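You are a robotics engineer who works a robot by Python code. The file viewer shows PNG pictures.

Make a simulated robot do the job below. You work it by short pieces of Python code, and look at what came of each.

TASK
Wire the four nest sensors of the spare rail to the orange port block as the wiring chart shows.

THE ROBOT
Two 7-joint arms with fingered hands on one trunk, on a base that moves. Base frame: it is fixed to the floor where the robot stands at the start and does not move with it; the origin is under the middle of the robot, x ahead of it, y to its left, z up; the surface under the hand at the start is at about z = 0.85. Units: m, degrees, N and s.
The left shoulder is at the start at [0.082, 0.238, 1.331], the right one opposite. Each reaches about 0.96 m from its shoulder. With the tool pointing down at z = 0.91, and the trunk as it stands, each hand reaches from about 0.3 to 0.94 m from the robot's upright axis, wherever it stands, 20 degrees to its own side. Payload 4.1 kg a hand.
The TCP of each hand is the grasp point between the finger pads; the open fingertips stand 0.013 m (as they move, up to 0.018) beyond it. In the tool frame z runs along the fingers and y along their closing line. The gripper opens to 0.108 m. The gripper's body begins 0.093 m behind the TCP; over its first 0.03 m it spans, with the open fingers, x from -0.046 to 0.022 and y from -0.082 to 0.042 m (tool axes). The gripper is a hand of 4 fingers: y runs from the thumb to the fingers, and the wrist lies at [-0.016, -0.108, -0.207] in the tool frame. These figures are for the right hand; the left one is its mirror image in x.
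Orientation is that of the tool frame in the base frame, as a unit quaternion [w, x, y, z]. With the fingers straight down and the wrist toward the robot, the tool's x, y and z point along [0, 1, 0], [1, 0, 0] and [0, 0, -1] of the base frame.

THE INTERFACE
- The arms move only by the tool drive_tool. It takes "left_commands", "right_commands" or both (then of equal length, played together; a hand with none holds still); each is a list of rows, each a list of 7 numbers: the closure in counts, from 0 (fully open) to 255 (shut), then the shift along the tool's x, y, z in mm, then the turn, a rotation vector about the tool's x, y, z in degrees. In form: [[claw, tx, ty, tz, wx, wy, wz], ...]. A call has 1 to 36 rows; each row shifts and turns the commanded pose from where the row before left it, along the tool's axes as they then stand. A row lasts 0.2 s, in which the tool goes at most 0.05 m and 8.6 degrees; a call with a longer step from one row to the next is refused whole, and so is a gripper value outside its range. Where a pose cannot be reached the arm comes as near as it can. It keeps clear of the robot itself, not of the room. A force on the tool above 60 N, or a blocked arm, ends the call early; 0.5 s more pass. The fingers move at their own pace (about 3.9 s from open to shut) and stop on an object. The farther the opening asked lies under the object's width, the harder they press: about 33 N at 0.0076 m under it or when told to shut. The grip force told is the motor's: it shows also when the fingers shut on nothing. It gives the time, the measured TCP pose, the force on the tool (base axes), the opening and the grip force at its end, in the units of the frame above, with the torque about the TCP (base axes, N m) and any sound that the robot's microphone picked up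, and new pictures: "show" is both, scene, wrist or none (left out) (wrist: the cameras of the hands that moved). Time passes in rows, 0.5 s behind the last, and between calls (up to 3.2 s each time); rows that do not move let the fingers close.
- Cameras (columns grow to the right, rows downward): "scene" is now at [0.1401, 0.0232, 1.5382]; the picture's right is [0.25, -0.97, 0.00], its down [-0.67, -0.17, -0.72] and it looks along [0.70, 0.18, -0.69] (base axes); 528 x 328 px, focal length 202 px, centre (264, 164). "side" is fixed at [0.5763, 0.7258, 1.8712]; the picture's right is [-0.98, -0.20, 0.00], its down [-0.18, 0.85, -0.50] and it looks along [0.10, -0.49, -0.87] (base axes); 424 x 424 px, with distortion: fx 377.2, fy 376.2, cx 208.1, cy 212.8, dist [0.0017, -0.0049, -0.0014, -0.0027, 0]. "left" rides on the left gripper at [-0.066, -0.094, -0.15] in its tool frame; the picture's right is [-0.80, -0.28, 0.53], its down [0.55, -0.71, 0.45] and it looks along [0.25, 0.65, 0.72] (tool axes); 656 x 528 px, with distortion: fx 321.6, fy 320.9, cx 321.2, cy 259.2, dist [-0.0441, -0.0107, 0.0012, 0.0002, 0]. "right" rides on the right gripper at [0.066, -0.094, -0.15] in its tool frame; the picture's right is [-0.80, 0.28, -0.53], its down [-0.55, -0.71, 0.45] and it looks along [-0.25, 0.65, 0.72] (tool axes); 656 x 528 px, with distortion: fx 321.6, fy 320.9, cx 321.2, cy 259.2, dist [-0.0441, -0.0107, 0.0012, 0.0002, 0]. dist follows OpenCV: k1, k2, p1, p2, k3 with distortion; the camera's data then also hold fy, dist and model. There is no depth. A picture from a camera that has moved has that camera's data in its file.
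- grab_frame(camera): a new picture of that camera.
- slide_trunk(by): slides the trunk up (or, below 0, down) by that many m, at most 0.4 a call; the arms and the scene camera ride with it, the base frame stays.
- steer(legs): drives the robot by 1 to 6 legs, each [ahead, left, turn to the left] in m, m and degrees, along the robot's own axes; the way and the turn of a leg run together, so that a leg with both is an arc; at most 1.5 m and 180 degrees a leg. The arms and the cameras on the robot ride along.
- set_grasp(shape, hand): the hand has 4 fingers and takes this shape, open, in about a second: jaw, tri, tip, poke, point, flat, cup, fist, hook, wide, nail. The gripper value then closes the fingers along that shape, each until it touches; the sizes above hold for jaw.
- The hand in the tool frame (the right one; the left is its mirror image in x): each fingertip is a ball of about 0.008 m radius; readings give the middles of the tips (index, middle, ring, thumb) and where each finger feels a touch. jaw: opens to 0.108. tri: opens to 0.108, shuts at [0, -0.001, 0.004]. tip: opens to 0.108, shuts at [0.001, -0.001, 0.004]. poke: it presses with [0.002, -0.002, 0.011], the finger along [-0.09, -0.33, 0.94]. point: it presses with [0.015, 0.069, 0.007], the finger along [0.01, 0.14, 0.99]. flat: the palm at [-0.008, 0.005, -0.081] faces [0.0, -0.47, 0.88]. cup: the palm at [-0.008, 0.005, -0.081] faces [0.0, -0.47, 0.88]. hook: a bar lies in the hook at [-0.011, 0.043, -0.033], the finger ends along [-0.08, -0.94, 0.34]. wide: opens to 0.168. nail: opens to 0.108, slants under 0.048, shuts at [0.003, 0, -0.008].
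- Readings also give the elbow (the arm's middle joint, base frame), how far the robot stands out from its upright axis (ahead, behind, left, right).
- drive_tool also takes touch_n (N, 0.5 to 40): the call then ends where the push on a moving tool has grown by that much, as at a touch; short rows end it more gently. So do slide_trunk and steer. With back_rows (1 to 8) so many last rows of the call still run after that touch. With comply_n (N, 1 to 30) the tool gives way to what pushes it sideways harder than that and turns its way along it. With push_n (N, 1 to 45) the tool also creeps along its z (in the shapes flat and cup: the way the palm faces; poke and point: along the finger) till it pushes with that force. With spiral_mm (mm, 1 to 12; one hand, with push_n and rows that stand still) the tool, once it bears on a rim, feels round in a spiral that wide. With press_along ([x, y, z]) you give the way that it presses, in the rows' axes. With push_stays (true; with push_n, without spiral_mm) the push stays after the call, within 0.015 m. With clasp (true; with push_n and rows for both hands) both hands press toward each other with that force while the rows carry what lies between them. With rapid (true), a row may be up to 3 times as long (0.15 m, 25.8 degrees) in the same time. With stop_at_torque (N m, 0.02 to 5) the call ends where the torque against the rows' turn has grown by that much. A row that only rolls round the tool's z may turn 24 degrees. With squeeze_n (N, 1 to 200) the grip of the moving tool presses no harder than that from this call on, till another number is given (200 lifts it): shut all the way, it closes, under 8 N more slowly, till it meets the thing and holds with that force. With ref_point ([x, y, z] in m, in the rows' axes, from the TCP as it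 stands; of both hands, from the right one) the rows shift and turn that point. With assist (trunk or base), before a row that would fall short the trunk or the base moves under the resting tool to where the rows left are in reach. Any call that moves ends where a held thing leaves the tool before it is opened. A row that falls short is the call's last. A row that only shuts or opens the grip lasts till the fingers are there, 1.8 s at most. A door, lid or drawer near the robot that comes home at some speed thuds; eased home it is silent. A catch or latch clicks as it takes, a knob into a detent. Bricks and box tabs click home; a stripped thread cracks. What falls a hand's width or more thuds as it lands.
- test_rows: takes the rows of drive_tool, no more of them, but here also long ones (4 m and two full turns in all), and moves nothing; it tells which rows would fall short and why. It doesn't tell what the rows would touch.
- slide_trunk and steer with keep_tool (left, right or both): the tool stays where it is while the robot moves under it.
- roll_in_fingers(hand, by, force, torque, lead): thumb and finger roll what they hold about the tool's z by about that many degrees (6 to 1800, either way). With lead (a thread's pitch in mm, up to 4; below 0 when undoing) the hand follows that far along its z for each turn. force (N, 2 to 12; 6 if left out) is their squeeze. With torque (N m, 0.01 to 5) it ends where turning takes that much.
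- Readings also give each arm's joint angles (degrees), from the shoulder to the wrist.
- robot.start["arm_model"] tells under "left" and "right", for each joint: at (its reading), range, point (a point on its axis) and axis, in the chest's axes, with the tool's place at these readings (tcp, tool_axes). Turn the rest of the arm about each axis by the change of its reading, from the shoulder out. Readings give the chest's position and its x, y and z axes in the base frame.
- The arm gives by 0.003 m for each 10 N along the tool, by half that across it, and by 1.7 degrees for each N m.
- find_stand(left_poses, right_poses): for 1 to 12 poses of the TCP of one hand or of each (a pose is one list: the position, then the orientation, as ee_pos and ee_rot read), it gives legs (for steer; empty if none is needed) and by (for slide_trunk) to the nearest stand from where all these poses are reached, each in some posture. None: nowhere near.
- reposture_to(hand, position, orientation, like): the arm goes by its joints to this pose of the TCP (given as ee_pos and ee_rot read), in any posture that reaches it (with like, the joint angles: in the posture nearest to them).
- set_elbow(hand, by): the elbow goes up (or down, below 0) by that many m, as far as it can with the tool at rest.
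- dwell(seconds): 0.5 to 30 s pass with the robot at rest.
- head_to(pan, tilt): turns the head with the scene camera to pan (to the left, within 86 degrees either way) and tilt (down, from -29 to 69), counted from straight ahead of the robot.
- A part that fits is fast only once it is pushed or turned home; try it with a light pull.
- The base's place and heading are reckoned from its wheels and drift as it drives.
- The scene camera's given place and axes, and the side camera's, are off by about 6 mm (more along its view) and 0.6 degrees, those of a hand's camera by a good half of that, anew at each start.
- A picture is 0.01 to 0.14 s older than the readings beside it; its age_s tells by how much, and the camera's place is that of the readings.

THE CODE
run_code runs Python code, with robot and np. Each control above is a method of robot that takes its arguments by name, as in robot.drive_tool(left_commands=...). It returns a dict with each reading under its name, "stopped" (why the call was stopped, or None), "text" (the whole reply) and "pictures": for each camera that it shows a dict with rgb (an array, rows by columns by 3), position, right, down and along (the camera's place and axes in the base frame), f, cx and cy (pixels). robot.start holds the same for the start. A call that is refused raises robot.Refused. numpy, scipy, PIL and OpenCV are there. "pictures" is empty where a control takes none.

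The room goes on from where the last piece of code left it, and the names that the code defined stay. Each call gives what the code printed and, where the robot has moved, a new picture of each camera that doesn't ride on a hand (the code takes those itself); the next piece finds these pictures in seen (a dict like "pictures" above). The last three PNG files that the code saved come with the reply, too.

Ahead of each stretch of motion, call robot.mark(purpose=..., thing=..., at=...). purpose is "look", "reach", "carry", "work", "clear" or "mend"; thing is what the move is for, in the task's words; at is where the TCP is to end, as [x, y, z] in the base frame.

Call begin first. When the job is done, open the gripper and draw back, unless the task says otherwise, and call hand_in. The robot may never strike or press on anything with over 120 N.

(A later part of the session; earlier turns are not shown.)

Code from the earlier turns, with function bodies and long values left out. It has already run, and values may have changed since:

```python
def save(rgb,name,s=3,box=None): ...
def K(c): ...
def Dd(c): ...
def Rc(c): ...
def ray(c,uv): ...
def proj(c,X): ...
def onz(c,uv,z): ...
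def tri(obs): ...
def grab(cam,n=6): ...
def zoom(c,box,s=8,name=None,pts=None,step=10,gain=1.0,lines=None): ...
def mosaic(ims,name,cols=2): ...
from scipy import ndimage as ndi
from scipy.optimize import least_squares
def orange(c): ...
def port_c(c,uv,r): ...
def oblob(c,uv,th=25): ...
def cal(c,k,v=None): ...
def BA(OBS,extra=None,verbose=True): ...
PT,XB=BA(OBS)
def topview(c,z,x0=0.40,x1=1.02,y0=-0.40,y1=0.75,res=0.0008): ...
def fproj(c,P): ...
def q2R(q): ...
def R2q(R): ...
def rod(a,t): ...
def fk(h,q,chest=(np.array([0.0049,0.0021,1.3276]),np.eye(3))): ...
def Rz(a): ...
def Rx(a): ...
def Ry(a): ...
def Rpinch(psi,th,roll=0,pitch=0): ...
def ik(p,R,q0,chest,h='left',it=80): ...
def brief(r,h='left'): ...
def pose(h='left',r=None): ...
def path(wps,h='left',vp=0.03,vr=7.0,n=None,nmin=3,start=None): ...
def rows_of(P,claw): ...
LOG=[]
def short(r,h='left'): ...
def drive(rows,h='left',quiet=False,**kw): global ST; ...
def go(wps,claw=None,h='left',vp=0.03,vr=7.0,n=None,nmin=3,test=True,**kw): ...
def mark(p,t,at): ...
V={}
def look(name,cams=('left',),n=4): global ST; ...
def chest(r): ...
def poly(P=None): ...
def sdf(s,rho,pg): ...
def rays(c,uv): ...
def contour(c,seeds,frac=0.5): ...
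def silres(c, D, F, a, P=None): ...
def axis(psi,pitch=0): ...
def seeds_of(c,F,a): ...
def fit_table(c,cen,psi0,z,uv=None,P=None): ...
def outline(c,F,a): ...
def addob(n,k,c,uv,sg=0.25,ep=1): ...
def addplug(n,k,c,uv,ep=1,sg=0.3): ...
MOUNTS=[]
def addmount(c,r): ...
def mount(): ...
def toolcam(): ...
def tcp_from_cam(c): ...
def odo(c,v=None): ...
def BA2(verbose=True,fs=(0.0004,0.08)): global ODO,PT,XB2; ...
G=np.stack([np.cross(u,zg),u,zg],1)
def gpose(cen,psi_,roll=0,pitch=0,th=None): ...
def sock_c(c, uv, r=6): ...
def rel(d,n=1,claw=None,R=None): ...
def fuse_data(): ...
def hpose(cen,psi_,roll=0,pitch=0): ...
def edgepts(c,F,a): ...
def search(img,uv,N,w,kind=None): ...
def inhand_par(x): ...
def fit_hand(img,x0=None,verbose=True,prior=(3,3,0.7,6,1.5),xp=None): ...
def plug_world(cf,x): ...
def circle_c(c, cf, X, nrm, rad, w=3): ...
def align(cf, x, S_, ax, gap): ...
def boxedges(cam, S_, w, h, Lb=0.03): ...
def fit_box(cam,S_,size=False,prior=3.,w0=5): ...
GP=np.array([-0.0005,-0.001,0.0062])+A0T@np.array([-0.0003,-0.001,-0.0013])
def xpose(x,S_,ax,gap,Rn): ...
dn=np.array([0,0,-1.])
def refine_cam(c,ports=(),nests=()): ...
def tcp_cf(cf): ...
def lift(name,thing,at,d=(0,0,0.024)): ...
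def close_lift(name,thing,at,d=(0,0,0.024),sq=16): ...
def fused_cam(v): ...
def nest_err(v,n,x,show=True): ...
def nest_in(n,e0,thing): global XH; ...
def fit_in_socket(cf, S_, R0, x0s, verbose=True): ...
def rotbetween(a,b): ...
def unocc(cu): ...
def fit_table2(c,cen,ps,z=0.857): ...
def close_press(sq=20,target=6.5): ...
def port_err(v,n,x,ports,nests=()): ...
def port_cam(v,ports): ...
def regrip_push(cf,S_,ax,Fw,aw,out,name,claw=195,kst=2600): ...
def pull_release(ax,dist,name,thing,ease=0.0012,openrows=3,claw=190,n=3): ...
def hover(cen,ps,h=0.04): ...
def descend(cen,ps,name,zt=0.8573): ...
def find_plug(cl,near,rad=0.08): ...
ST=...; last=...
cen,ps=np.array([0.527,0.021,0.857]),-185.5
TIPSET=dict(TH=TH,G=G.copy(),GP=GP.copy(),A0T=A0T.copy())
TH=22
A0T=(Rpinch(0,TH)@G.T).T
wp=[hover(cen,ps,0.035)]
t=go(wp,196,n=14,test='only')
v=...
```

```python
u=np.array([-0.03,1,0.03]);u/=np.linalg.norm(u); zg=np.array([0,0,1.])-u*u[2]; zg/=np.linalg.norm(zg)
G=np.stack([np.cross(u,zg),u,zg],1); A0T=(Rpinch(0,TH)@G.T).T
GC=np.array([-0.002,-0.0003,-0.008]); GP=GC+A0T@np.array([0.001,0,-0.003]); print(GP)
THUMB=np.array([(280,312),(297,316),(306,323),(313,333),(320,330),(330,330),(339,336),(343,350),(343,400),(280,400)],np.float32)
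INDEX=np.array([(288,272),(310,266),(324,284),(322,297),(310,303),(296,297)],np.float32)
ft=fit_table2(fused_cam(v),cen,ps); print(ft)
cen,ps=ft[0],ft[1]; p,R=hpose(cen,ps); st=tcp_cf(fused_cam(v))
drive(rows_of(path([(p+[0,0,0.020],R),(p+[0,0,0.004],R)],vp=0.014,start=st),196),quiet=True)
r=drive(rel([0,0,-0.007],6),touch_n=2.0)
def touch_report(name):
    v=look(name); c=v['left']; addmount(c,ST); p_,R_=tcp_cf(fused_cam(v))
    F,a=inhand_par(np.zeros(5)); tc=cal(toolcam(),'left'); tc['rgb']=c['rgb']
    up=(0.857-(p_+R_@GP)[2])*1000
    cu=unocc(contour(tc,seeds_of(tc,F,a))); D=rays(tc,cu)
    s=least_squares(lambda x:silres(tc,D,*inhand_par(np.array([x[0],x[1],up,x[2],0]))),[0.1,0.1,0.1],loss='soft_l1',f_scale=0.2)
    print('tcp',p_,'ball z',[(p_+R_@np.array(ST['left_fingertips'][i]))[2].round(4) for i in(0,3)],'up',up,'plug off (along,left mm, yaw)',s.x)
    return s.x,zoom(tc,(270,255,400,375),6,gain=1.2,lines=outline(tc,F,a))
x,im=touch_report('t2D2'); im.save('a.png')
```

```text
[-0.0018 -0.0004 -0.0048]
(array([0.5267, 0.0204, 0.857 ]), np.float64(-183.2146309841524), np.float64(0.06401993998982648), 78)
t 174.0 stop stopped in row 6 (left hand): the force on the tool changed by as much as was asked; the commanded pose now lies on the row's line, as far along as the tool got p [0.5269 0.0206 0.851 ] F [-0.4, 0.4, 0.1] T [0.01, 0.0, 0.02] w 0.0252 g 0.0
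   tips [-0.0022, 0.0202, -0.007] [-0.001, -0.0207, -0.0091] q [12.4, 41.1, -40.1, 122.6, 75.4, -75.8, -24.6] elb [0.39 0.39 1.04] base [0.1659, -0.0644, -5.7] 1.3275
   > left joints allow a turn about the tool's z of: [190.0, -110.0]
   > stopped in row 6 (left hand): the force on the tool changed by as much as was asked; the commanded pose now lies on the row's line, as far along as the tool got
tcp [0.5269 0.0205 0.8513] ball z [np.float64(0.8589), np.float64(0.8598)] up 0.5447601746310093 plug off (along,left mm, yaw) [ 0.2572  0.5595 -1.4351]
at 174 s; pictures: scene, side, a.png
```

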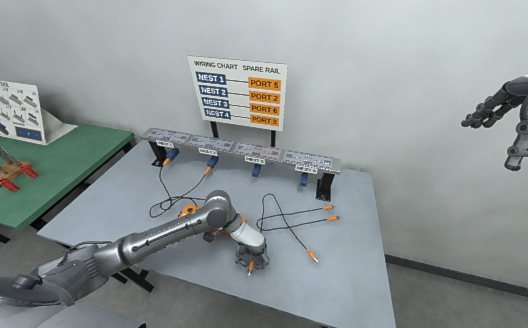

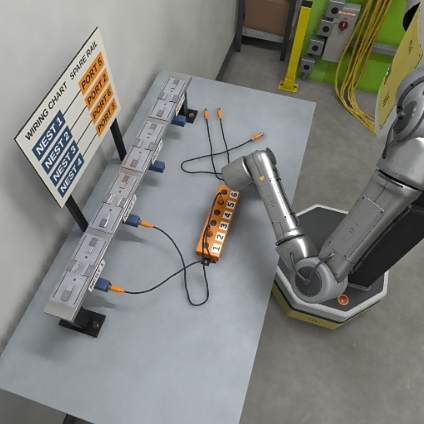

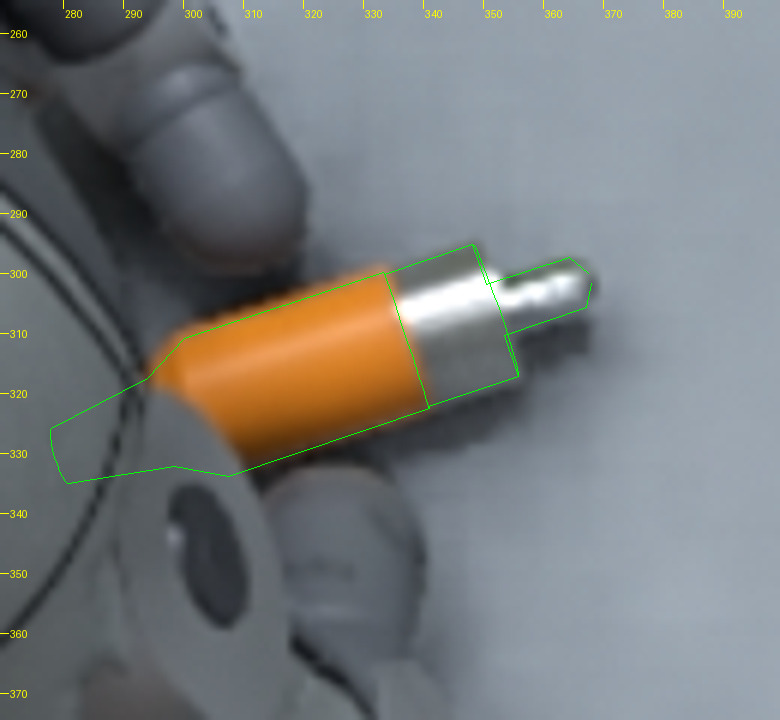

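```python
r=drive(rel([0,0,-0.0006],1,196)+rel([0,0,0],1,196))
r=drive([[255,0,0,0,0,0,0]]*2,squeeze_n=20)
def fit_hand(img,x0=None,verbose=True,prior=(3,3,0.1,6,0.3),xp=None):
    tc=cal(toolcam(),'left'); tc['rgb']=img; img=np.asarray(img,float)
    xp=np.zeros(5) if xp is None else np.array(xp,float); best=None
    starts=[np.array(x0,float)] if x0 is not None else [np.array([s,l,xp[2],y,xp[4]]) for s in(-2,0,2) for l in (-1.,1.) for y in(-4,0,4)]
    for x in starts:
        for w in (3,2,1.5,1.5):
            uv,N,kd=edgepts(tc,*inhand_par(x)); q,ws=search(img,uv,N,w,kd); ws=ws*np.array([1,.5,.7,1,.7,.5])[kd]
            f=lambda x:np.r_[((edgepts(tc,*inhand_par(x))[0]-q)*N).sum(1)*ws/0.5,(x-xp)/prior]
            s=least_squares(f,x,loss='soft_l1'); x=s.x
        e=((q-edgepts(tc,*inhand_par(x))[0])*N).sum(1); sc=(ws*np.exp(-e**2/0.5)).sum()
        if best is None or sc>best[0]: best=(sc,x)
    sc,x=best
    if verbose: print('in hand (along,left,up mm; yaw,pitch deg)',np.round(x,2),'score',round(sc,1))
    return x,zoom(tc,(280,270,390,360),7,gain=1.3,lines=outline(tc,*inhand_par(x)))
v=look('c2D2',('left','scene')); x,im=fit_hand(v['left']['rgb'],xp=(0,0,0.8,0,0))
cc=cal(v['scene'],'scene'); u0,v0=proj(cc,pose()[0])[0].astype(int)
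mosaic([im,zoom(v['left'],(280,270,390,360),7,gain=1.3),zoom(cc,(u0-30,v0-30,u0+30,v0+25),12,gain=1.3)],'a.png')
```

```text
t 174.7 stop None p [0.5281 0.0206 0.8513] F [-0.5, -0.2, 1.1] T [0.0, 0.02, 0.02] w 0.0251 g 0.0
   tips [-0.0022, 0.0202, -0.007] [-0.001, -0.0207, -0.0091] q [12.6, 41.0, -40.1, 122.4, 75.4, -75.8, -24.7] elb [0.39 0.39 1.04] base [0.1659, -0.0644, -5.7] 1.3276
   > left_touch: [-, -, -, [0.0046, -0.0152, -0.0006]]
   > left joints allow a turn about the tool's z of: [190.0, -110.0]
t 176.4 stop None p [0.5279 0.0209 0.8509] F [0.9, -0.6, 0.9] T [0.0, 0.0, 0.03] w 0.0092 g 16.7
   tips [-0.0053, 0.0096, -0.0088] [-0.0009, -0.013, -0.0087] q [12.5, 41.1, -40.1, 122.4, 75.4, -75.8, -24.7] elb [0.39 0.39 1.04] base [0.1659, -0.0644, -5.7] 1.3276
   > left_mean force: [0.3, -0.1, 0.69]
   > left_touch: [[-0.0041, 0.0056, -0.0073], -, -, [-0.0018, -0.0067, -0.007]]
   > right_mean force: [0.23, 0.05, -0.15]
   > left joints allow a turn about the tool's z of: [190.0, -110.0]
in hand (along,left,up mm; yaw,pitch deg) [ 1.37 -0.96  0.81 -4.78 -0.03] score 26.2
at 176 s; pictures: scene, side, a.png
```

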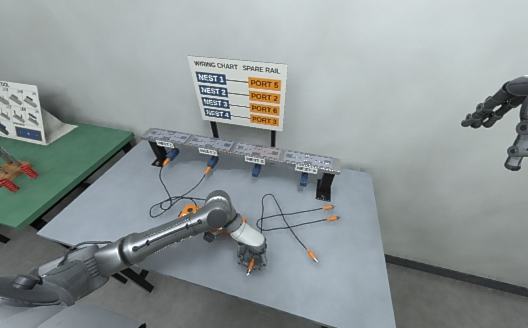

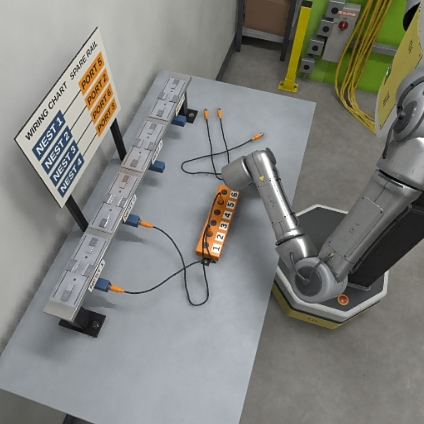

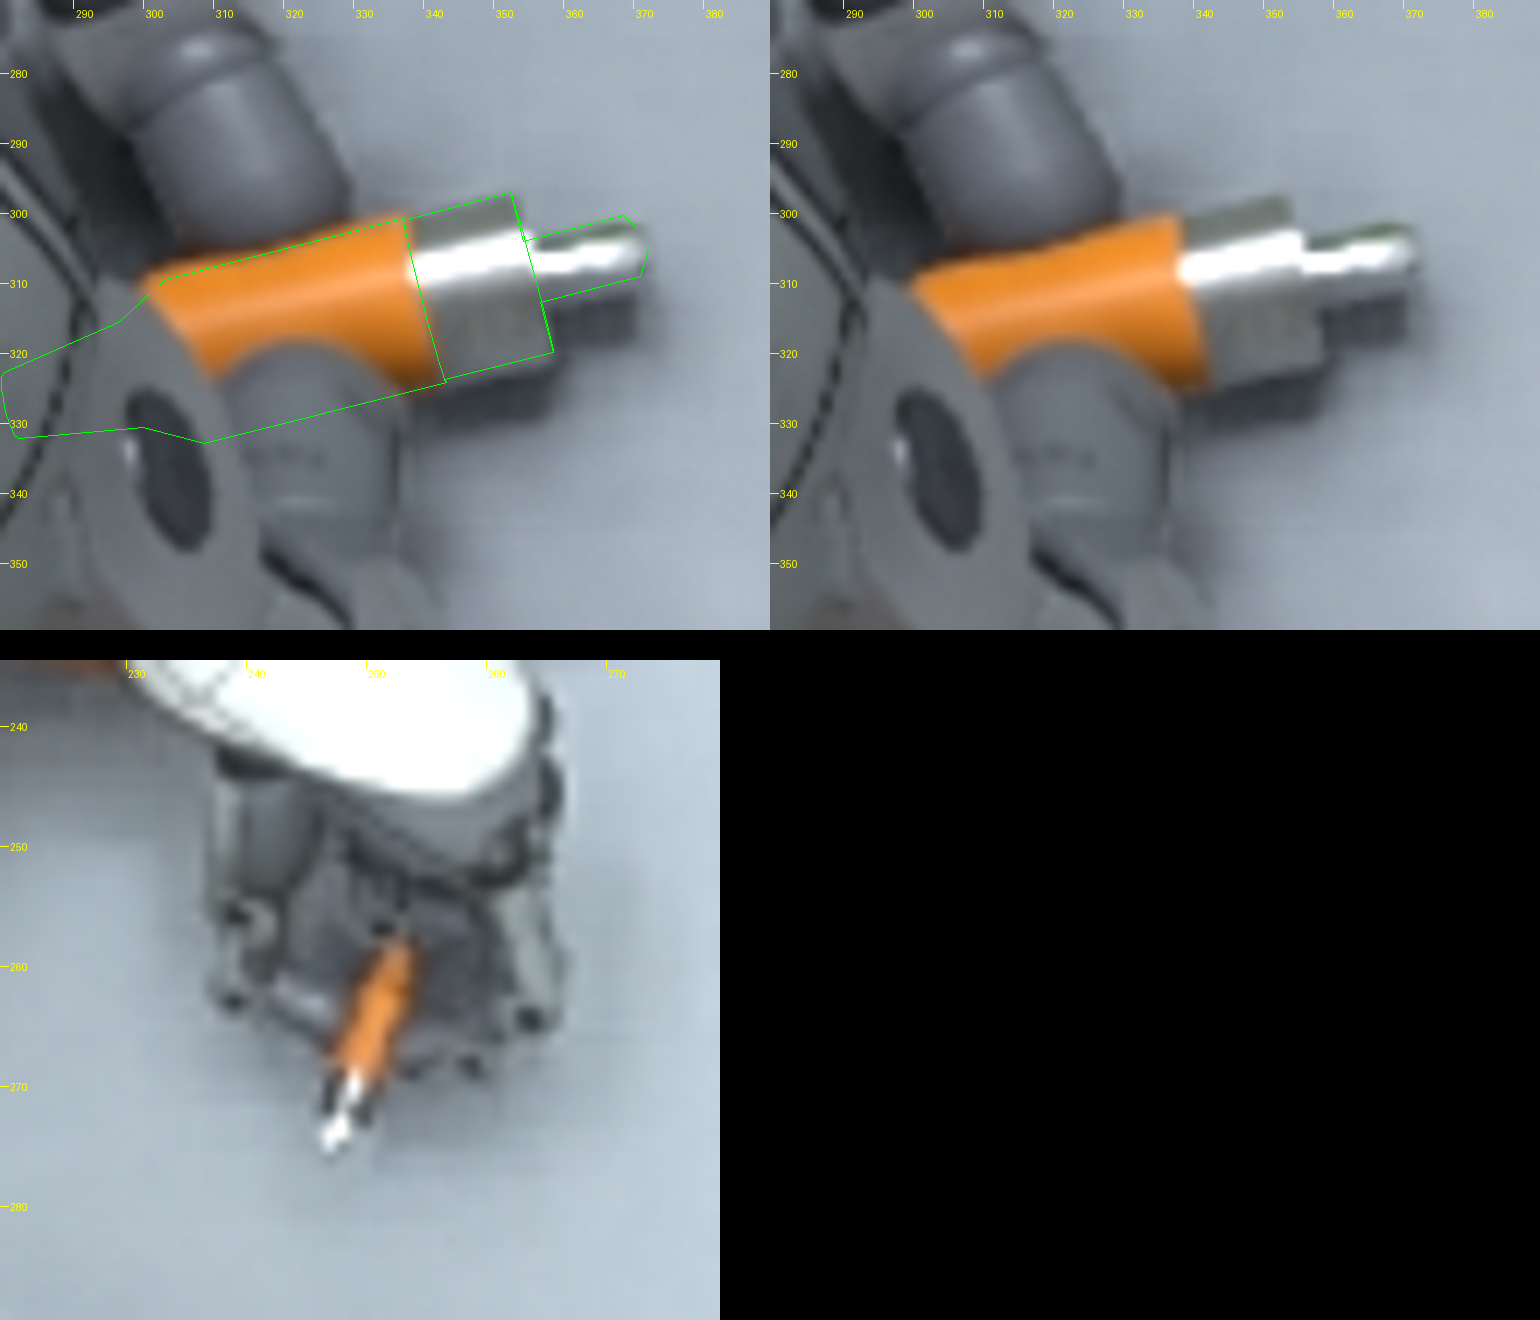

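```python
GD=np.array([-0.003,-0.0015,-0.0088])
XP=(0,0,0.8,0,0)
Rn=hpose(PT['P6'],-140,0,90)[1]
pe,Re=xpose(x,PT['P6'],dn,0.011,Rn); print(pe,Re)
mark('carry','plug for port 6',pe)
r=drive(rel([0,0,0.005],1)+rel([0,0,0.024],3))
v=look('l2D2',('left','side','scene')); addmount(v['left'],ST)
x,im=fit_hand(v['left']['rgb'],xp=XP); im.save('a.png')
topview(cal(odo(v['side']),'side'),0.854).save('c.png'); save(v['scene']['rgb'],'b.png',2)
print(r['left_fingertips'],r['left_touch'])
```

```text
[0.6643 0.0974 0.9226] [[ 0.2184  0.6252  0.7493]
 [ 0.3229 -0.7709  0.5491]
 [ 0.9209  0.1221 -0.3702]]
t 177.7 stop None p [0.5263 0.0199 0.8796] F [0.2, -0.5, -0.1] T [0.01, 0.0, -0.01] w 0.0087 g 9.0
   tips [-0.0032, 0.0107, -0.0069] [-0.0009, -0.013, -0.0087] q [13.5, 42.4, -38.8, 126.2, 77.0, -77.2, -21.2] elb [0.39 0.39 1.05] base [0.1659, -0.0644, -5.7] 1.3276
   > left_touch: [[-0.0014, 0.0062, -0.0062], -, -, [-0.0008, -0.0086, -0.0065]]
   > left joints allow a turn about the tool's z of: [190.0, -100.0]
in hand (along,left,up mm; yaw,pitch deg) [ 0.78 -1.29  0.82 -1.86 -0.06] score 28.4
[[-0.0032, 0.0107, -0.0069], [0.0091, -0.0031, -0.0629], [0.0268, -0.0051, -0.0712], [-0.0009, -0.013, -0.0087]] [[-0.0014, 0.0062, -0.0062], None, None, [-0.0008, -0.0086, -0.0065]]
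at 178 s; pictures: scene, side, a.png, c.png, b.png
```

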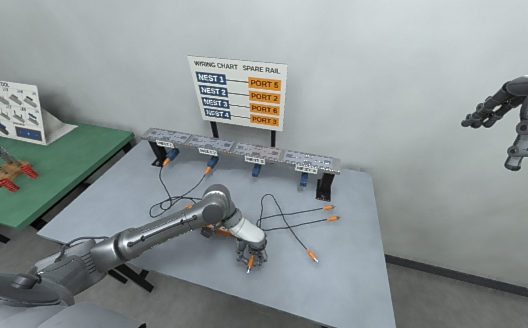

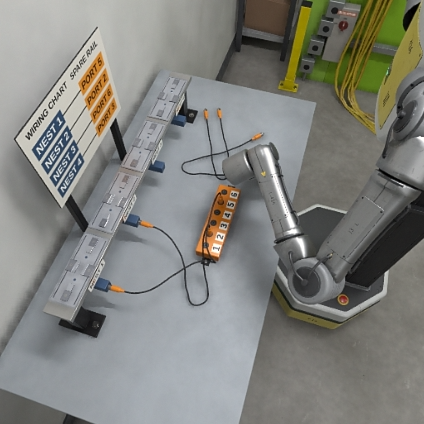

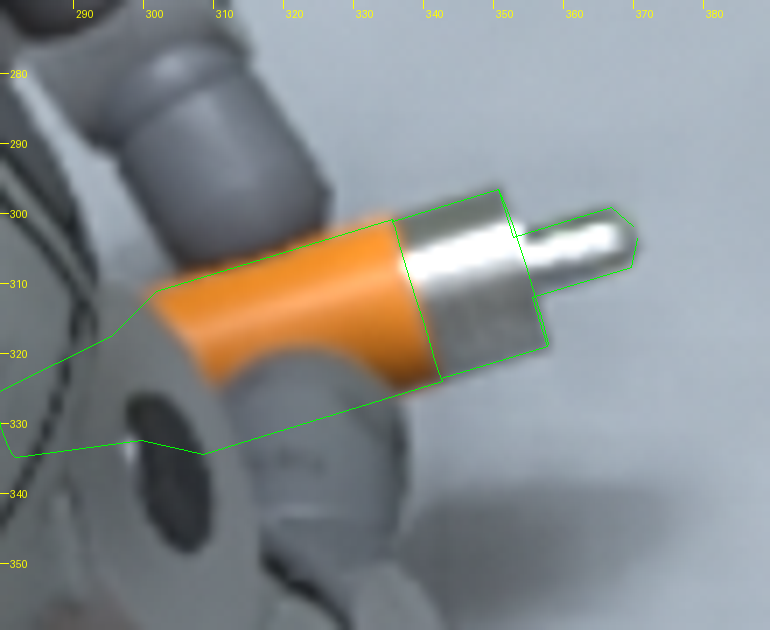

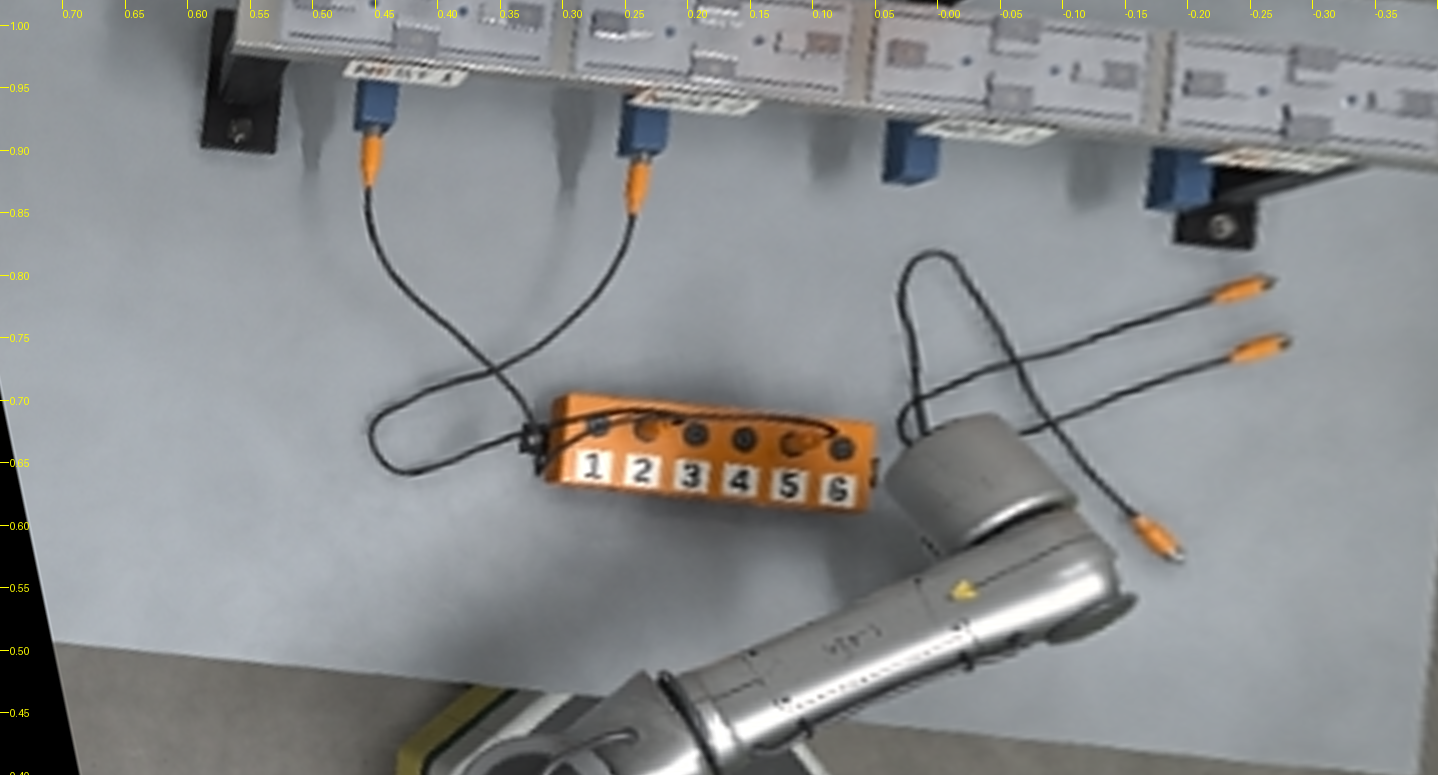

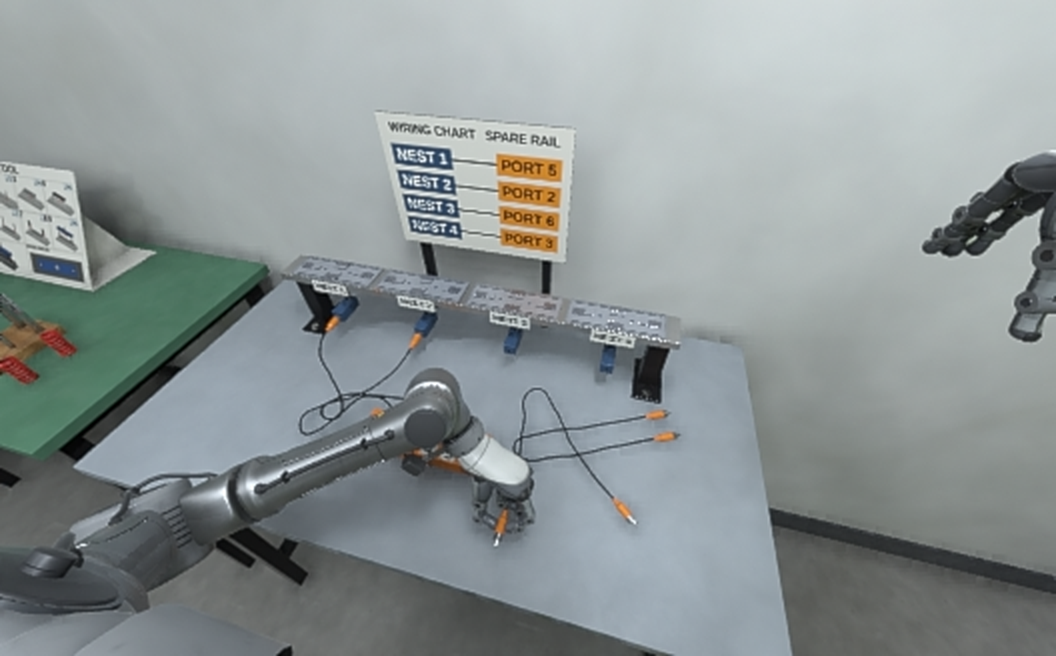

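```python
for r_ in LOG:
    if 'left_width' in r_ and r_['left_width']<0.014:
        t_=r_.get('left_touch')
        print(r_['t'],r_.get('left_shape'),r_['left_width'],r_['left_grip_force'],np.round(np.array(r_['left_fingertips'][0])*1000,1),np.round(np.array(r_['left_fingertips'][3])*1000,1),None if not t_ else [None if q is None else list(np.round(np.array(q)*1000,1).tolist()) for q in (t_[0],t_[3])],r_['stopped'])
print(ST['text'][:700])
```

```text
20.0 tip 0.0074 20.5 [-1.7 10.1  4.3] [  0.  -12.3   1.9] [[-1.2, 5.0, 5.0], [-0.7, -6.9, 4.5]] None
21.3 tip 0.0068 20.4 [-2.1  8.5  3.6] [  0.  -12.3   1.9] [[-0.5, 6.0, 5.1], [0.3, -6.7, 4.7]] None
25.2 tip 0.0067 20.3 [-2.1 10.   3.9] [  0.  -12.3   1.9] [[-0.6, 5.2, 5.1], [-0.3, -7.3, 4.5]] None
26.7 tip 0.0065 20.0 [-2.1 10.   3.9] [  0.  -12.3   1.9] [[-1.4, 5.4, 4.6], [-0.2, -6.8, 4.9]] None
28.4 tip 0.0064 19.9 [-2.1 10.   3.9] [  0.  -12.3   1.9] [[-1.7, 4.3, 4.8], [-0.1, -7.2, 4.9]] stopped in row 6 (left hand): the force on the tool changed by as much as was asked; the commanded pose now lies on the row's line, as far along as the tool got
30.7 tip 0.0062 19.6 [-0.7 10.3  4.4] [ -1.5 -13.2   2.9] [[0.1, 6.4, 5.5], [0.3, -7.8, 5.5]] None
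33.5 tip 0.0062 19.6 [-0.7 10.3  4.4] [ -1.5 -13.2   2.9] [[-0.3, 6.2, 5.4], [0.2, -7.6, 5.0]] stopped in row 11 (left hand): the force on the tool changed by as much as was asked; the commanded pose now lies on the row's line, as far along as the tool got
36.0 tip 0.0065 20.3 [-0.7 10.3  4.4] [ -0.7 -12.1   3.2] [[0.2, 5.2, 5.2], [-0.1, -6.8, 5.4]] None
37.5 tip 0.007 20.3 [-2.4 10.2  3.9] [ -0.7 -12.1   3.2] [[-1.2, 4.7, 4.8], [0.0, -7.2, 5.6]] None
38.8 tip 0.007 20.7 [-2.4 10.2  3.9] [ -0.7 -12.1   3.2] [[-1.0, 5.3, 4.9], [-0.3, -6.7, 4.5]] None
39.7 tip 0.0137 0.1 [-1.7 12.9  4.2] [  0.  -15.9   2.9] None None
48.2 tip 0.0053 20.4 [-1.5  8.6  4.1] [  0.6 -13.7   3.7] [[-0.3, 4.6, 4.3], [-0.2, -9.3, 5.4]] None
49.5 tip 0.0068 9.2 [-1.5  8.6  4.1] [  0.4 -14.9   2.9] [[-0.4, 3.6, 6.2], [-0.2, -9.2, 4.9]] None
53.6 tip 0.0049 9.6 [-0.8  8.   5.4] [ -0.4 -13.9   3.3] [[0.1, 3.8, 6.6], [-0.5, -8.9, 5.7]] None
56.7 tip 0.0042 19.7 [-2.5  8.8  5.1] [ -0.5 -12.5   3. ] [[-1.5, 4.3, 5.8], [-0.1, -6.6, 4.6]] stopped in row 9 (left hand): the force on the tool changed by as much as was asked; the commanded pose now lies on the row's line, as far along as the tool got
59.2 tip 0.0045 4.7 [-2.2  4.1  3.2] [-1.  -9.6  1.9] [None, [0.2, -5.0, 5.3]] None
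63.8 tip 0.0083 26.0 [-1.4 11.7  5. ] [ -1.2 -11.7   2.8] [[-1.1, 6.2, 2.9], [-1.3, -7.1, 3.1]] None
65.1 tip 0.0082 26.0 [-1.4 11.7  5. ] [ -1.2 -11.7   2.8] [[-0.6, 6.8, 2.8], [-1.3, -7.1, 2.7]] None
67.4 tip 0.0082 26.4 [-1.4 11.7  5. ] [  0.8 -12.8   3.6] [[-1.7, 5.9, 4.2], [-1.4, -7.1, 3.0]] None
69.7 tip 0.0081 26.2 [-1.4 11.7  5. ] [ -0.3 -12.5   2.7] [[-1.1, 7.3, 3.3], [-1.4, -6.7, 3.4]] None
82.1 tip 0.0084 7.5 [-2.5  9.1  4.2] [  0.3 -15.3   2.9] [[-0.3, 4.2, 5.6], [-0.5, -9.3, 5.1]] None
83.1 tip 0.0084 7.5 [-2.5  9.1  4.2] [  0.3 -15.3   2.9] [[0.3, 4.3, 6.2], [-0.4, -8.8, 4.9]] None
85.4 tip 0.0085 7.0 [-0.2 10.2  5.1] [  0.4 -13.7   3. ] [[0.0, 5.6, 5.4], [0.0, -8.2, 5.1]] None
86.4 tip 0.0085 6.5 [-0.2 10.2  5.1] [  0.4 -13.7   3. ] [[-0.5, 4.9, 6.7], [0.5, -8.1, 4.9]] None
88.8 tip 0.0055 6.3 [-2.6  3.3  2.8] [-1.6 -9.7  2.7] None stopped in row 9 (left hand): the force on the tool changed by as much as was asked; the commanded pose now lies on the row's line, as far along as the tool got
93.5 tip 0.0082 26.3 [-0.7  9.5  4. ] [ -0.3 -13.7   2.6] [[-1.7, 5.8, 3.6], [-0.1, -8.3, 3.8]] None
95.6 tip 0.0081 25.9 [-0.7  9.5  4. ] [ -0.4 -14.    2.2] [[-1.2, 5.4, 4.2], [-0.2, -7.8, 4.6]] None
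98.3 tip 0.0081 26.1 [-0.7  9.5  4. ] [ -0.1 -14.1   2.4] [[-0.8, 5.4, 4.1], [-0.4, -9.1, 4.4]] None
99.8 tip 0.0081 26.5 [-0.7  9.5  4. ] [ -0.6 -14.2   1.3] [[-1.3, 5.0, 4.9], [0.4, -8.0, 3.7]] None
108.4 tip 0.0136 20.3 [-2.9 10.   2.2] [ -0.6 -10.2   1. ] [[-1.6, 6.1, 3.9], [0.2, -5.2, 4.8]] None
112.5 tip 0.0074 20.0 [-1.2  9.9  4.5] [ -1.  -11.7   2.8] [[-0.3, 6.3, 4.6], [-0.1, -7.0, 5.0]] None
113.6 tip 0.0072 20.3 [-1.2  9.9  4.5] [ -1.  -11.7   2.8] [[0.3, 5.7, 4.8], [-0.5, -7.7, 5.3]] None
120.1 tip 0.0069 20.3 [-1.2  9.9  4.5] [ -1.2 -11.8   3.2] [[0.8, 5.5, 4.9], [-0.3, -7.0, 5.1]] None
122.7 tip 0.0068 19.4 [-1.2  9.9  4.5] [ -1.2 -11.8   3.2] [[0.3, 6.2, 5.5], [0.2, -5.5, 4.3]] stopped in row 9 (left hand): the force on the tool changed by as much as was asked; the commanded pose now lies on the row's line, as far along as the tool got
127.5 tip 0.0081 25.7 [-2.5  9.9  4. ] [ -0.3 -12.3   2.3] [[-0.6, 6.4, 3.9], [0.4, -7.9, 3.1]] None
130.4 tip 0.0079 25.8 [-0.9 10.   4.1] [ -0.3 -12.3   2.3] [[-1.2, 6.8, 4.8], [0.3, -8.0, 3.5]] None
131.9 tip 0.008 25.2 [-1.5 10.   4. ] [ -0.3 -12.3   2.3] [[-1.1, 5.8, 4.2], [0.2, -8.1, 3.4]] None
133.0 tip 0.008 25.8 [-1.5 10.   4. ] [ -0.3 -12.3   2.3] [[-1.0, 5.2, 5.7], [0.1, -8.7, 3.0]] None
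134.1 tip 0.0079 25.3 [-1.5 10.   4. ] [ -0.3 -12.3   2.3] [[-1.7, 6.2, 5.8], [-0.4, -7.9, 2.2]] None
144.2 tip 0.0081 9.1 [-1.9 10.9  4.2] [ -0.1 -11.9   3.5] [[0.2, 6.3, 6.2], [-0.3, -6.4, 5.7]] None
145.4 tip 0.0088 8.6 [-1.4  9.5  3.3] [ -0.1 -11.9   3.5] [[0.2, 5.5, 5.7], [0.8, -7.4, 5.6]] None
147.4 tip 0.0001 13.7 [-2.2  7.1  5.2] [-0.9 -7.   4.3] None stopped in row 7 (left hand): the held thing left the tool; the commanded pose is now the measured one
176.4 nail 0.0092 16.7 [-5.3  9.6 -8.8] [ -0.9 -13.   -8.7] [[-4.1, 5.6, -7.3], [-1.8, -6.7, -7.0]] None
177.7 nail 0.0087 9.0 [-3.2 10.7 -6.9] [ -0.9 -13.   -8.7] [[-1.4, 6.2, -6.2], [-0.8, -8.6, -6.5]] None
t: 177.7
left_ee_pos: [0.5263, 0.0199, 0.8796]
left_ee_rot: [0.007, 0.982, -0.008, -0.19]
left_force: [0.2, -0.5, -0.1]
left_wrist_torque: [0.01, 0.0, -0.01]
left_width: 0.0087
left_grip_force: 9.0
left_shape: nail
left_fingertips: [[-0.0032, 0.0107, -0.0069], [0.0091, -0.0031, -0.0629], [0.0268, -0.0051, -0.0712], [-0.0009, -0.013, -0.0087]]
left_touch: [[-0.0014, 0.0062, -0.0062], -, -, [-0.0008, -0.0086, -0.0065]]
left_joint angles: [13.5, 42.4, -38.8, 126.2, 77.0, -77.2, -21.2]
left_elbow: [0.392, 0.3919, 1.0495]
right_ee_pos: [0.6564, -0.4103, 1.3096]
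right_ee_rot: [-0.001, 0.741, 0.671, 0.0]
right_force: [0.0, -0.3, 0.5]
right_wrist_torque: [0.04, -0.02, -0.01]
right_width: 0.1081
righ
at 178 s; pictures: none, as the robot has not moved
```

```python
XP=(0,-1,0.3,0,0)
x,im=fit_hand(V['l2D2']['left']['rgb'],xp=XP)
pe,Re=xpose(x,PT['P6'],dn,0.011,Rn)
w1=hpose([0.575,0.030,0.912],-163,0,42)
w2=hpose([0.635,0.065,0.929],-146,0,78)
t=go([w1,w2,(pe,Re)],vp=0.02,vr=6,test='only')
if 'every row' in t['text']:
    r=go([w1,w2,(pe,Re)],vp=0.02,vr=6,test=False)
    v=look('p2P6',('left','side')); addmount(v['left'],ST)
    x,im=fit_hand(v['left']['rgb'],xp=XP,prior=(3,3,0.1,6,3)); im.save('a.png')
    if r['stopped'] is None: cf,e=port_err(v,'P6',x,['P3','P4','P6'])
```

```text
in hand (along,left,up mm; yaw,pitch deg) [ 0.67 -1.28  0.31  0.94 -0.03] score 28.9
test: every row is in reach
left fingertips at the last pose, as now bent (base frame): [[0.666, 0.084, 0.921], [0.62, 0.065, 0.953], [0.618, 0.067, 0.973], [0.65, 0.102, 0.923]] 19
t 182.0 stop None p [0.6649 0.0971 0.9223] F [-0.5, 0.3, 0.5] T [0.01, -0.01, 0.04] w 0.0077 g 20.0
   tips [-0.0025, 0.0108, -0.008] [-0.0015, -0.0127, -0.0089] q [-13.8, 19.6, -40.2, 116.3, -58.4, -48.8, -4.6] elb [0.2  0.28 0.97] base [0.1659, -0.0644, -5.7] 1.3285
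   > left_touch: [[-0.0021, 0.006, -0.0062], -, -, [-0.0008, -0.0068, -0.0073]]
   > left joints allow a turn about the tool's z of: [90.0, -120.0]
in hand (along,left,up mm; yaw,pitch deg) [ 1.08 -1.23  0.31 -3.16 -2.9 ] score 27.8
cam refine 3 [ 0.07 -1.53 -0.28] [ 0.   0.1 -0.1 -0.1  0.1 -0.1]
err [-2.5829 -0.1791 10.2994] depth -2.58 axis [-0.0883  0.0163 -0.996 ] port px res [-0.0577  0.0702] 0.052699310054470025
at 182 s; pictures: scene, side, a.png, b.png
```

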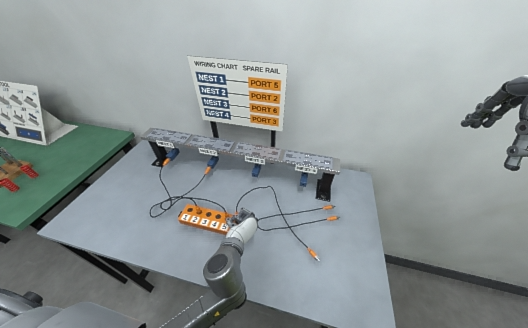

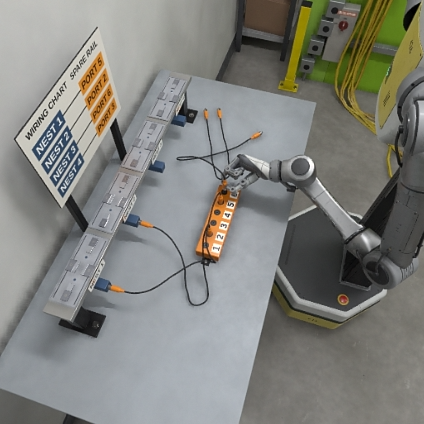

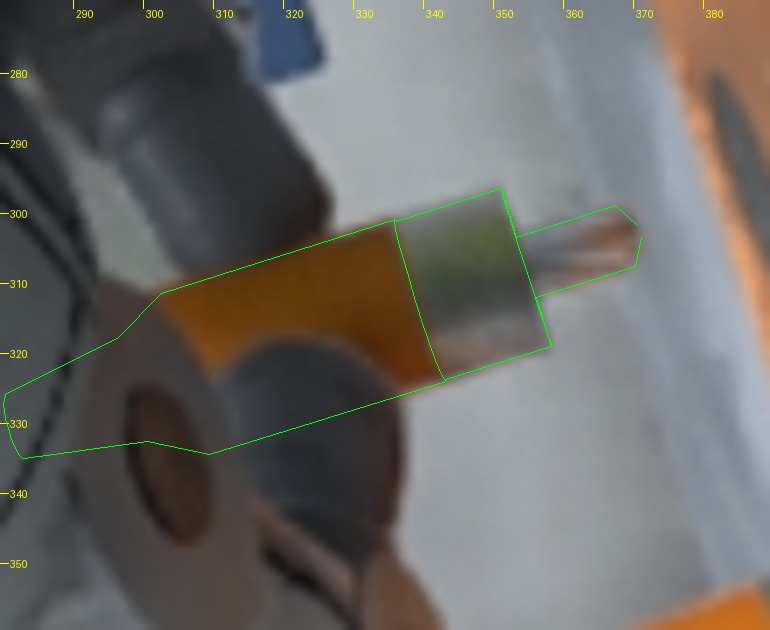

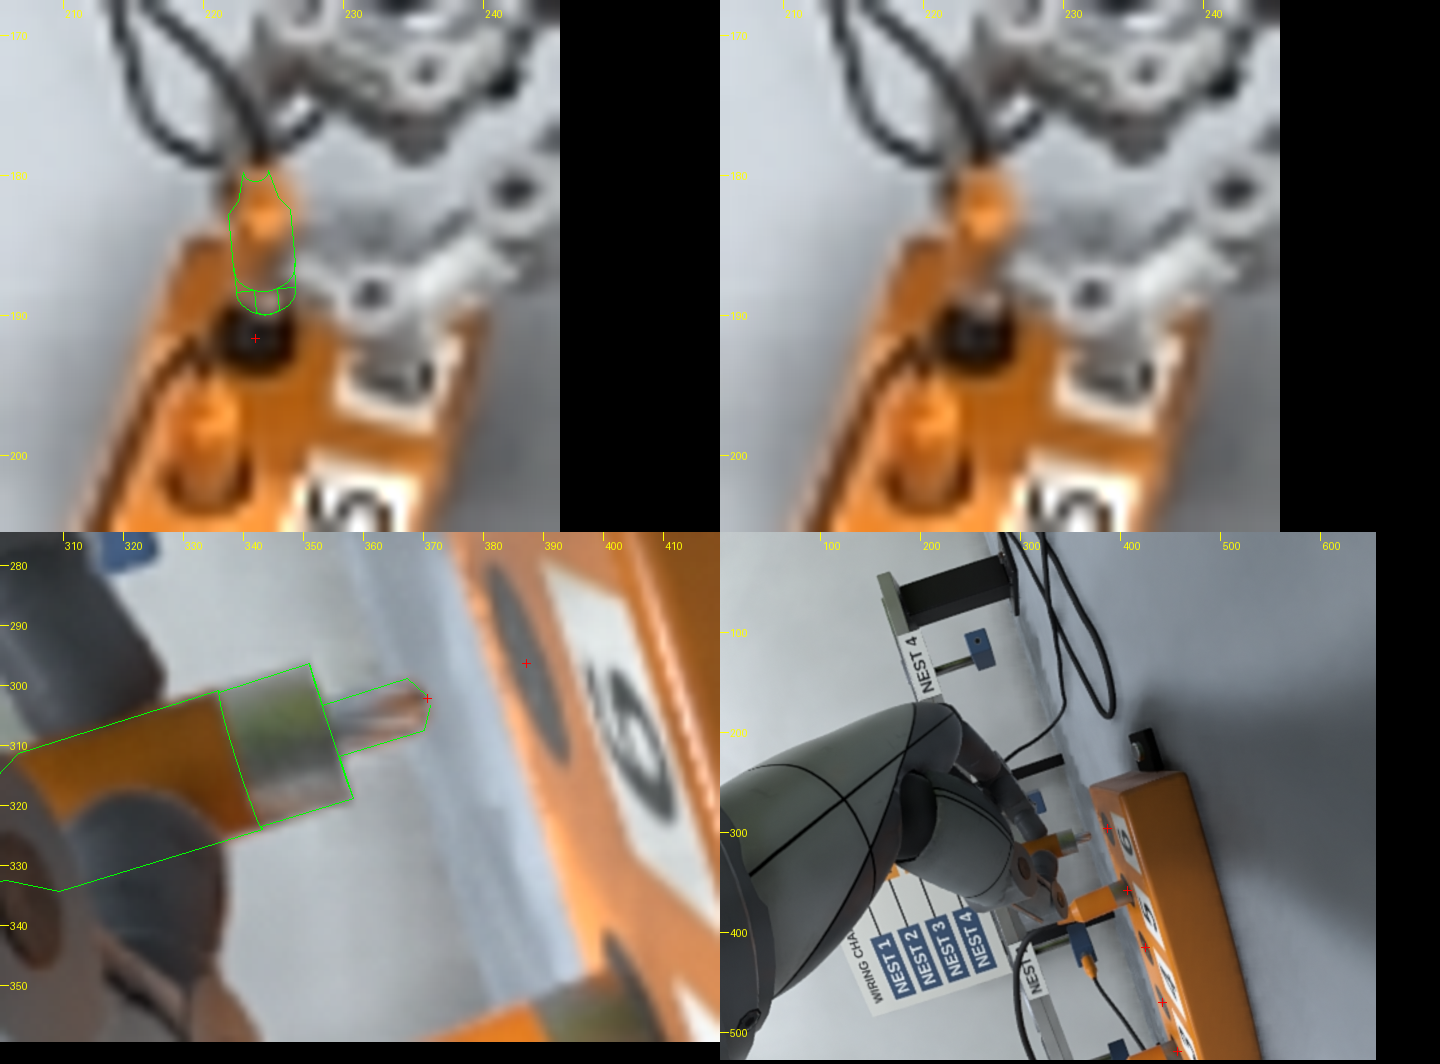

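```python
XH=x.copy()
mark('work','plug for port 6',pose()[0]+[0.0015,0,-0.020])
r=drive(rel([0.0015,0.0,-0.006],2)+rel([0,0,-0.0125],9),touch_n=5)
v=look('iP6',('left','side')); 
x,im=fit_hand(v['left']['rgb'],x0=XH,xp=XP,prior=(3,3,0.1,6,3))
cf,e=port_err(v,'P6',x,['P3','P4']); zoom(v['left'],(300,275,410,360),9,'a.png',gain=1.6)
```

```text
t 184.7 stop stopped in row 10 (left hand): the force on the tool changed by as much as was asked; the commanded pose now lies on the row's line, as far along as the tool got p [0.6676 0.098  0.9068] F [0.1, 1.2, 0.1] T [0.04, 0.02, 0.0] w 0.0077 g 20.3
   tips [-0.0025, 0.0108, -0.008] [-0.0015, -0.0127, -0.0089] q [-14.0, 19.2, -39.6, 113.6, -60.2, -47.0, -2.2] elb [0.2  0.28 0.97] base [0.1659, -0.0644, -5.7] 1.3284
   > left_touch: [[-0.0019, 0.0053, -0.0071], -, -, [-0.0023, -0.0065, -0.0074]]
   > left joints allow a turn about the tool's z of: [90.0, -120.0]
   > stopped in row 10 (left hand): the force on the tool changed by as much as was asked; the commanded pose now lies on the row's line, as far along as the tool got
in hand (along,left,up mm; yaw,pitch deg) [ 1.01 -1.46  0.32 -3.5  -2.26] score 23.7
cam refine 2 [-0.47 -0.38 -0.39] [ 0.1  0.3 -0.1 -0.4]
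err [-0.0937  0.3251 -3.6315] depth -0.04 axis [-0.0823  0.0283 -0.9962] port px res [0.4944 1.6905] 0.20215953526027466
at 185 s; pictures: scene, side, b.png, a.png
```

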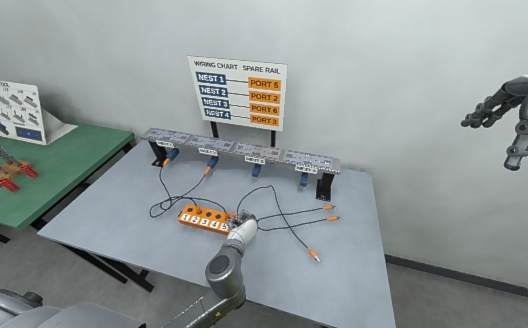

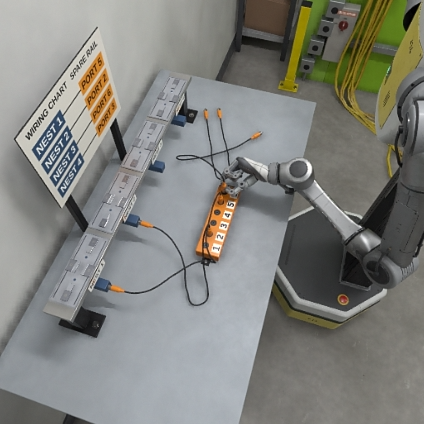

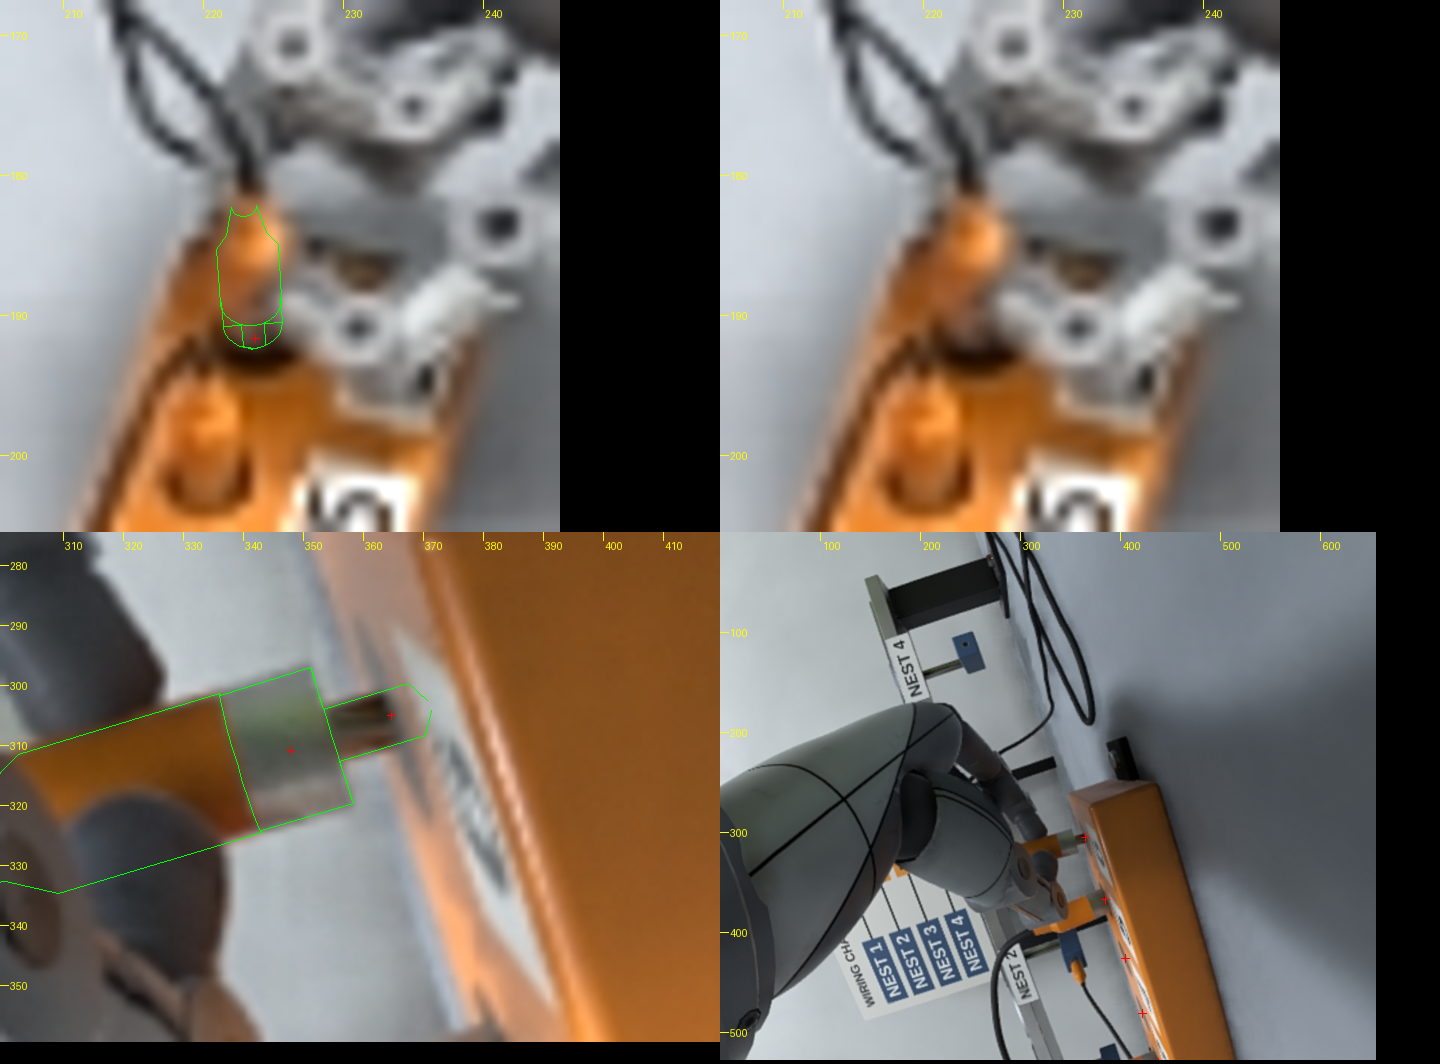

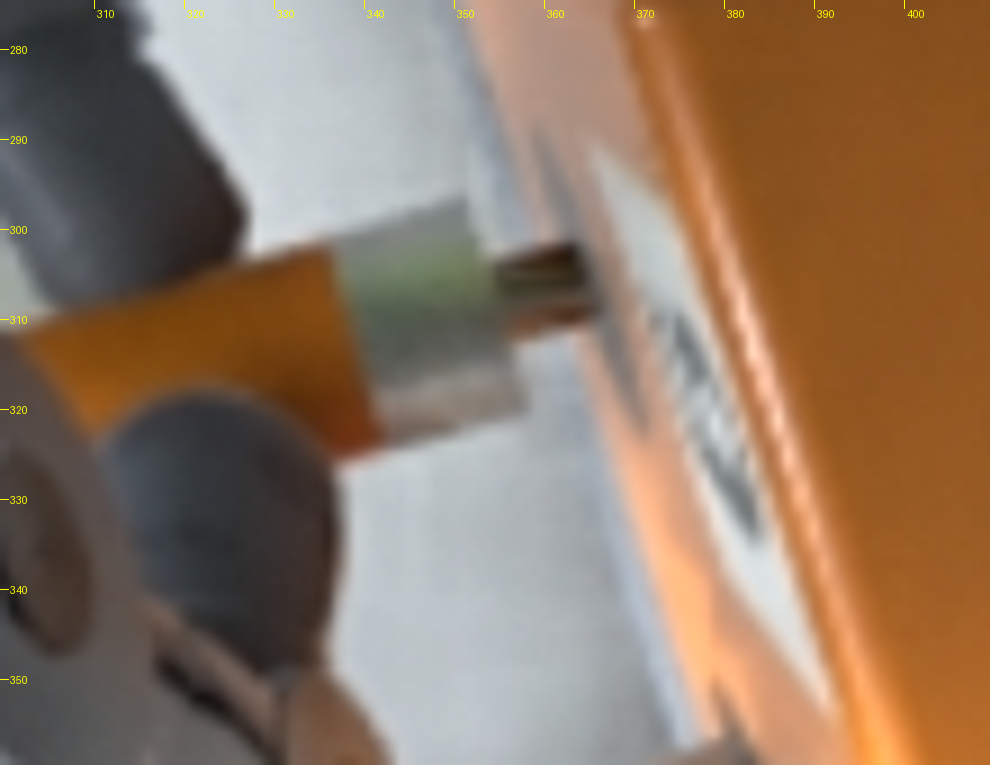

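```python
mark('work','plug for port 6',pose()[0]+[0,0,-0.007])
r=drive(rel([0,0.0003,-0.0122],9),touch_n=22)
print([l for l in r['text'].split('\n') if 'heard' in l])
v=look('sP6',('left','side')); zoom(v['left'],(300,275,410,360),9,'a.png',gain=1.6)
```

```text
t 187.0 stop None p [0.6656 0.0959 0.9003] F [-2.0, -0.2, 9.1] T [-0.01, 0.11, 0.0] w 0.0081 g 19.5
   tips [-0.0022, 0.0088, -0.0081] [-0.001, -0.0123, -0.0085] q [-14.4, 19.1, -39.3, 112.1, -61.8, -45.6, -0.2] elb [0.2  0.28 0.97] base [0.1659, -0.0644, -5.7] 1.3296
   > left_touch: [[-0.002, 0.0048, -0.0062], -, -, [-0.0015, -0.0081, -0.0054]]
   > left joints allow a turn about the tool's z of: [90.0, -120.0]
   > heard: snap
['heard: snap']
at 187 s; pictures: scene, side, a.png
```

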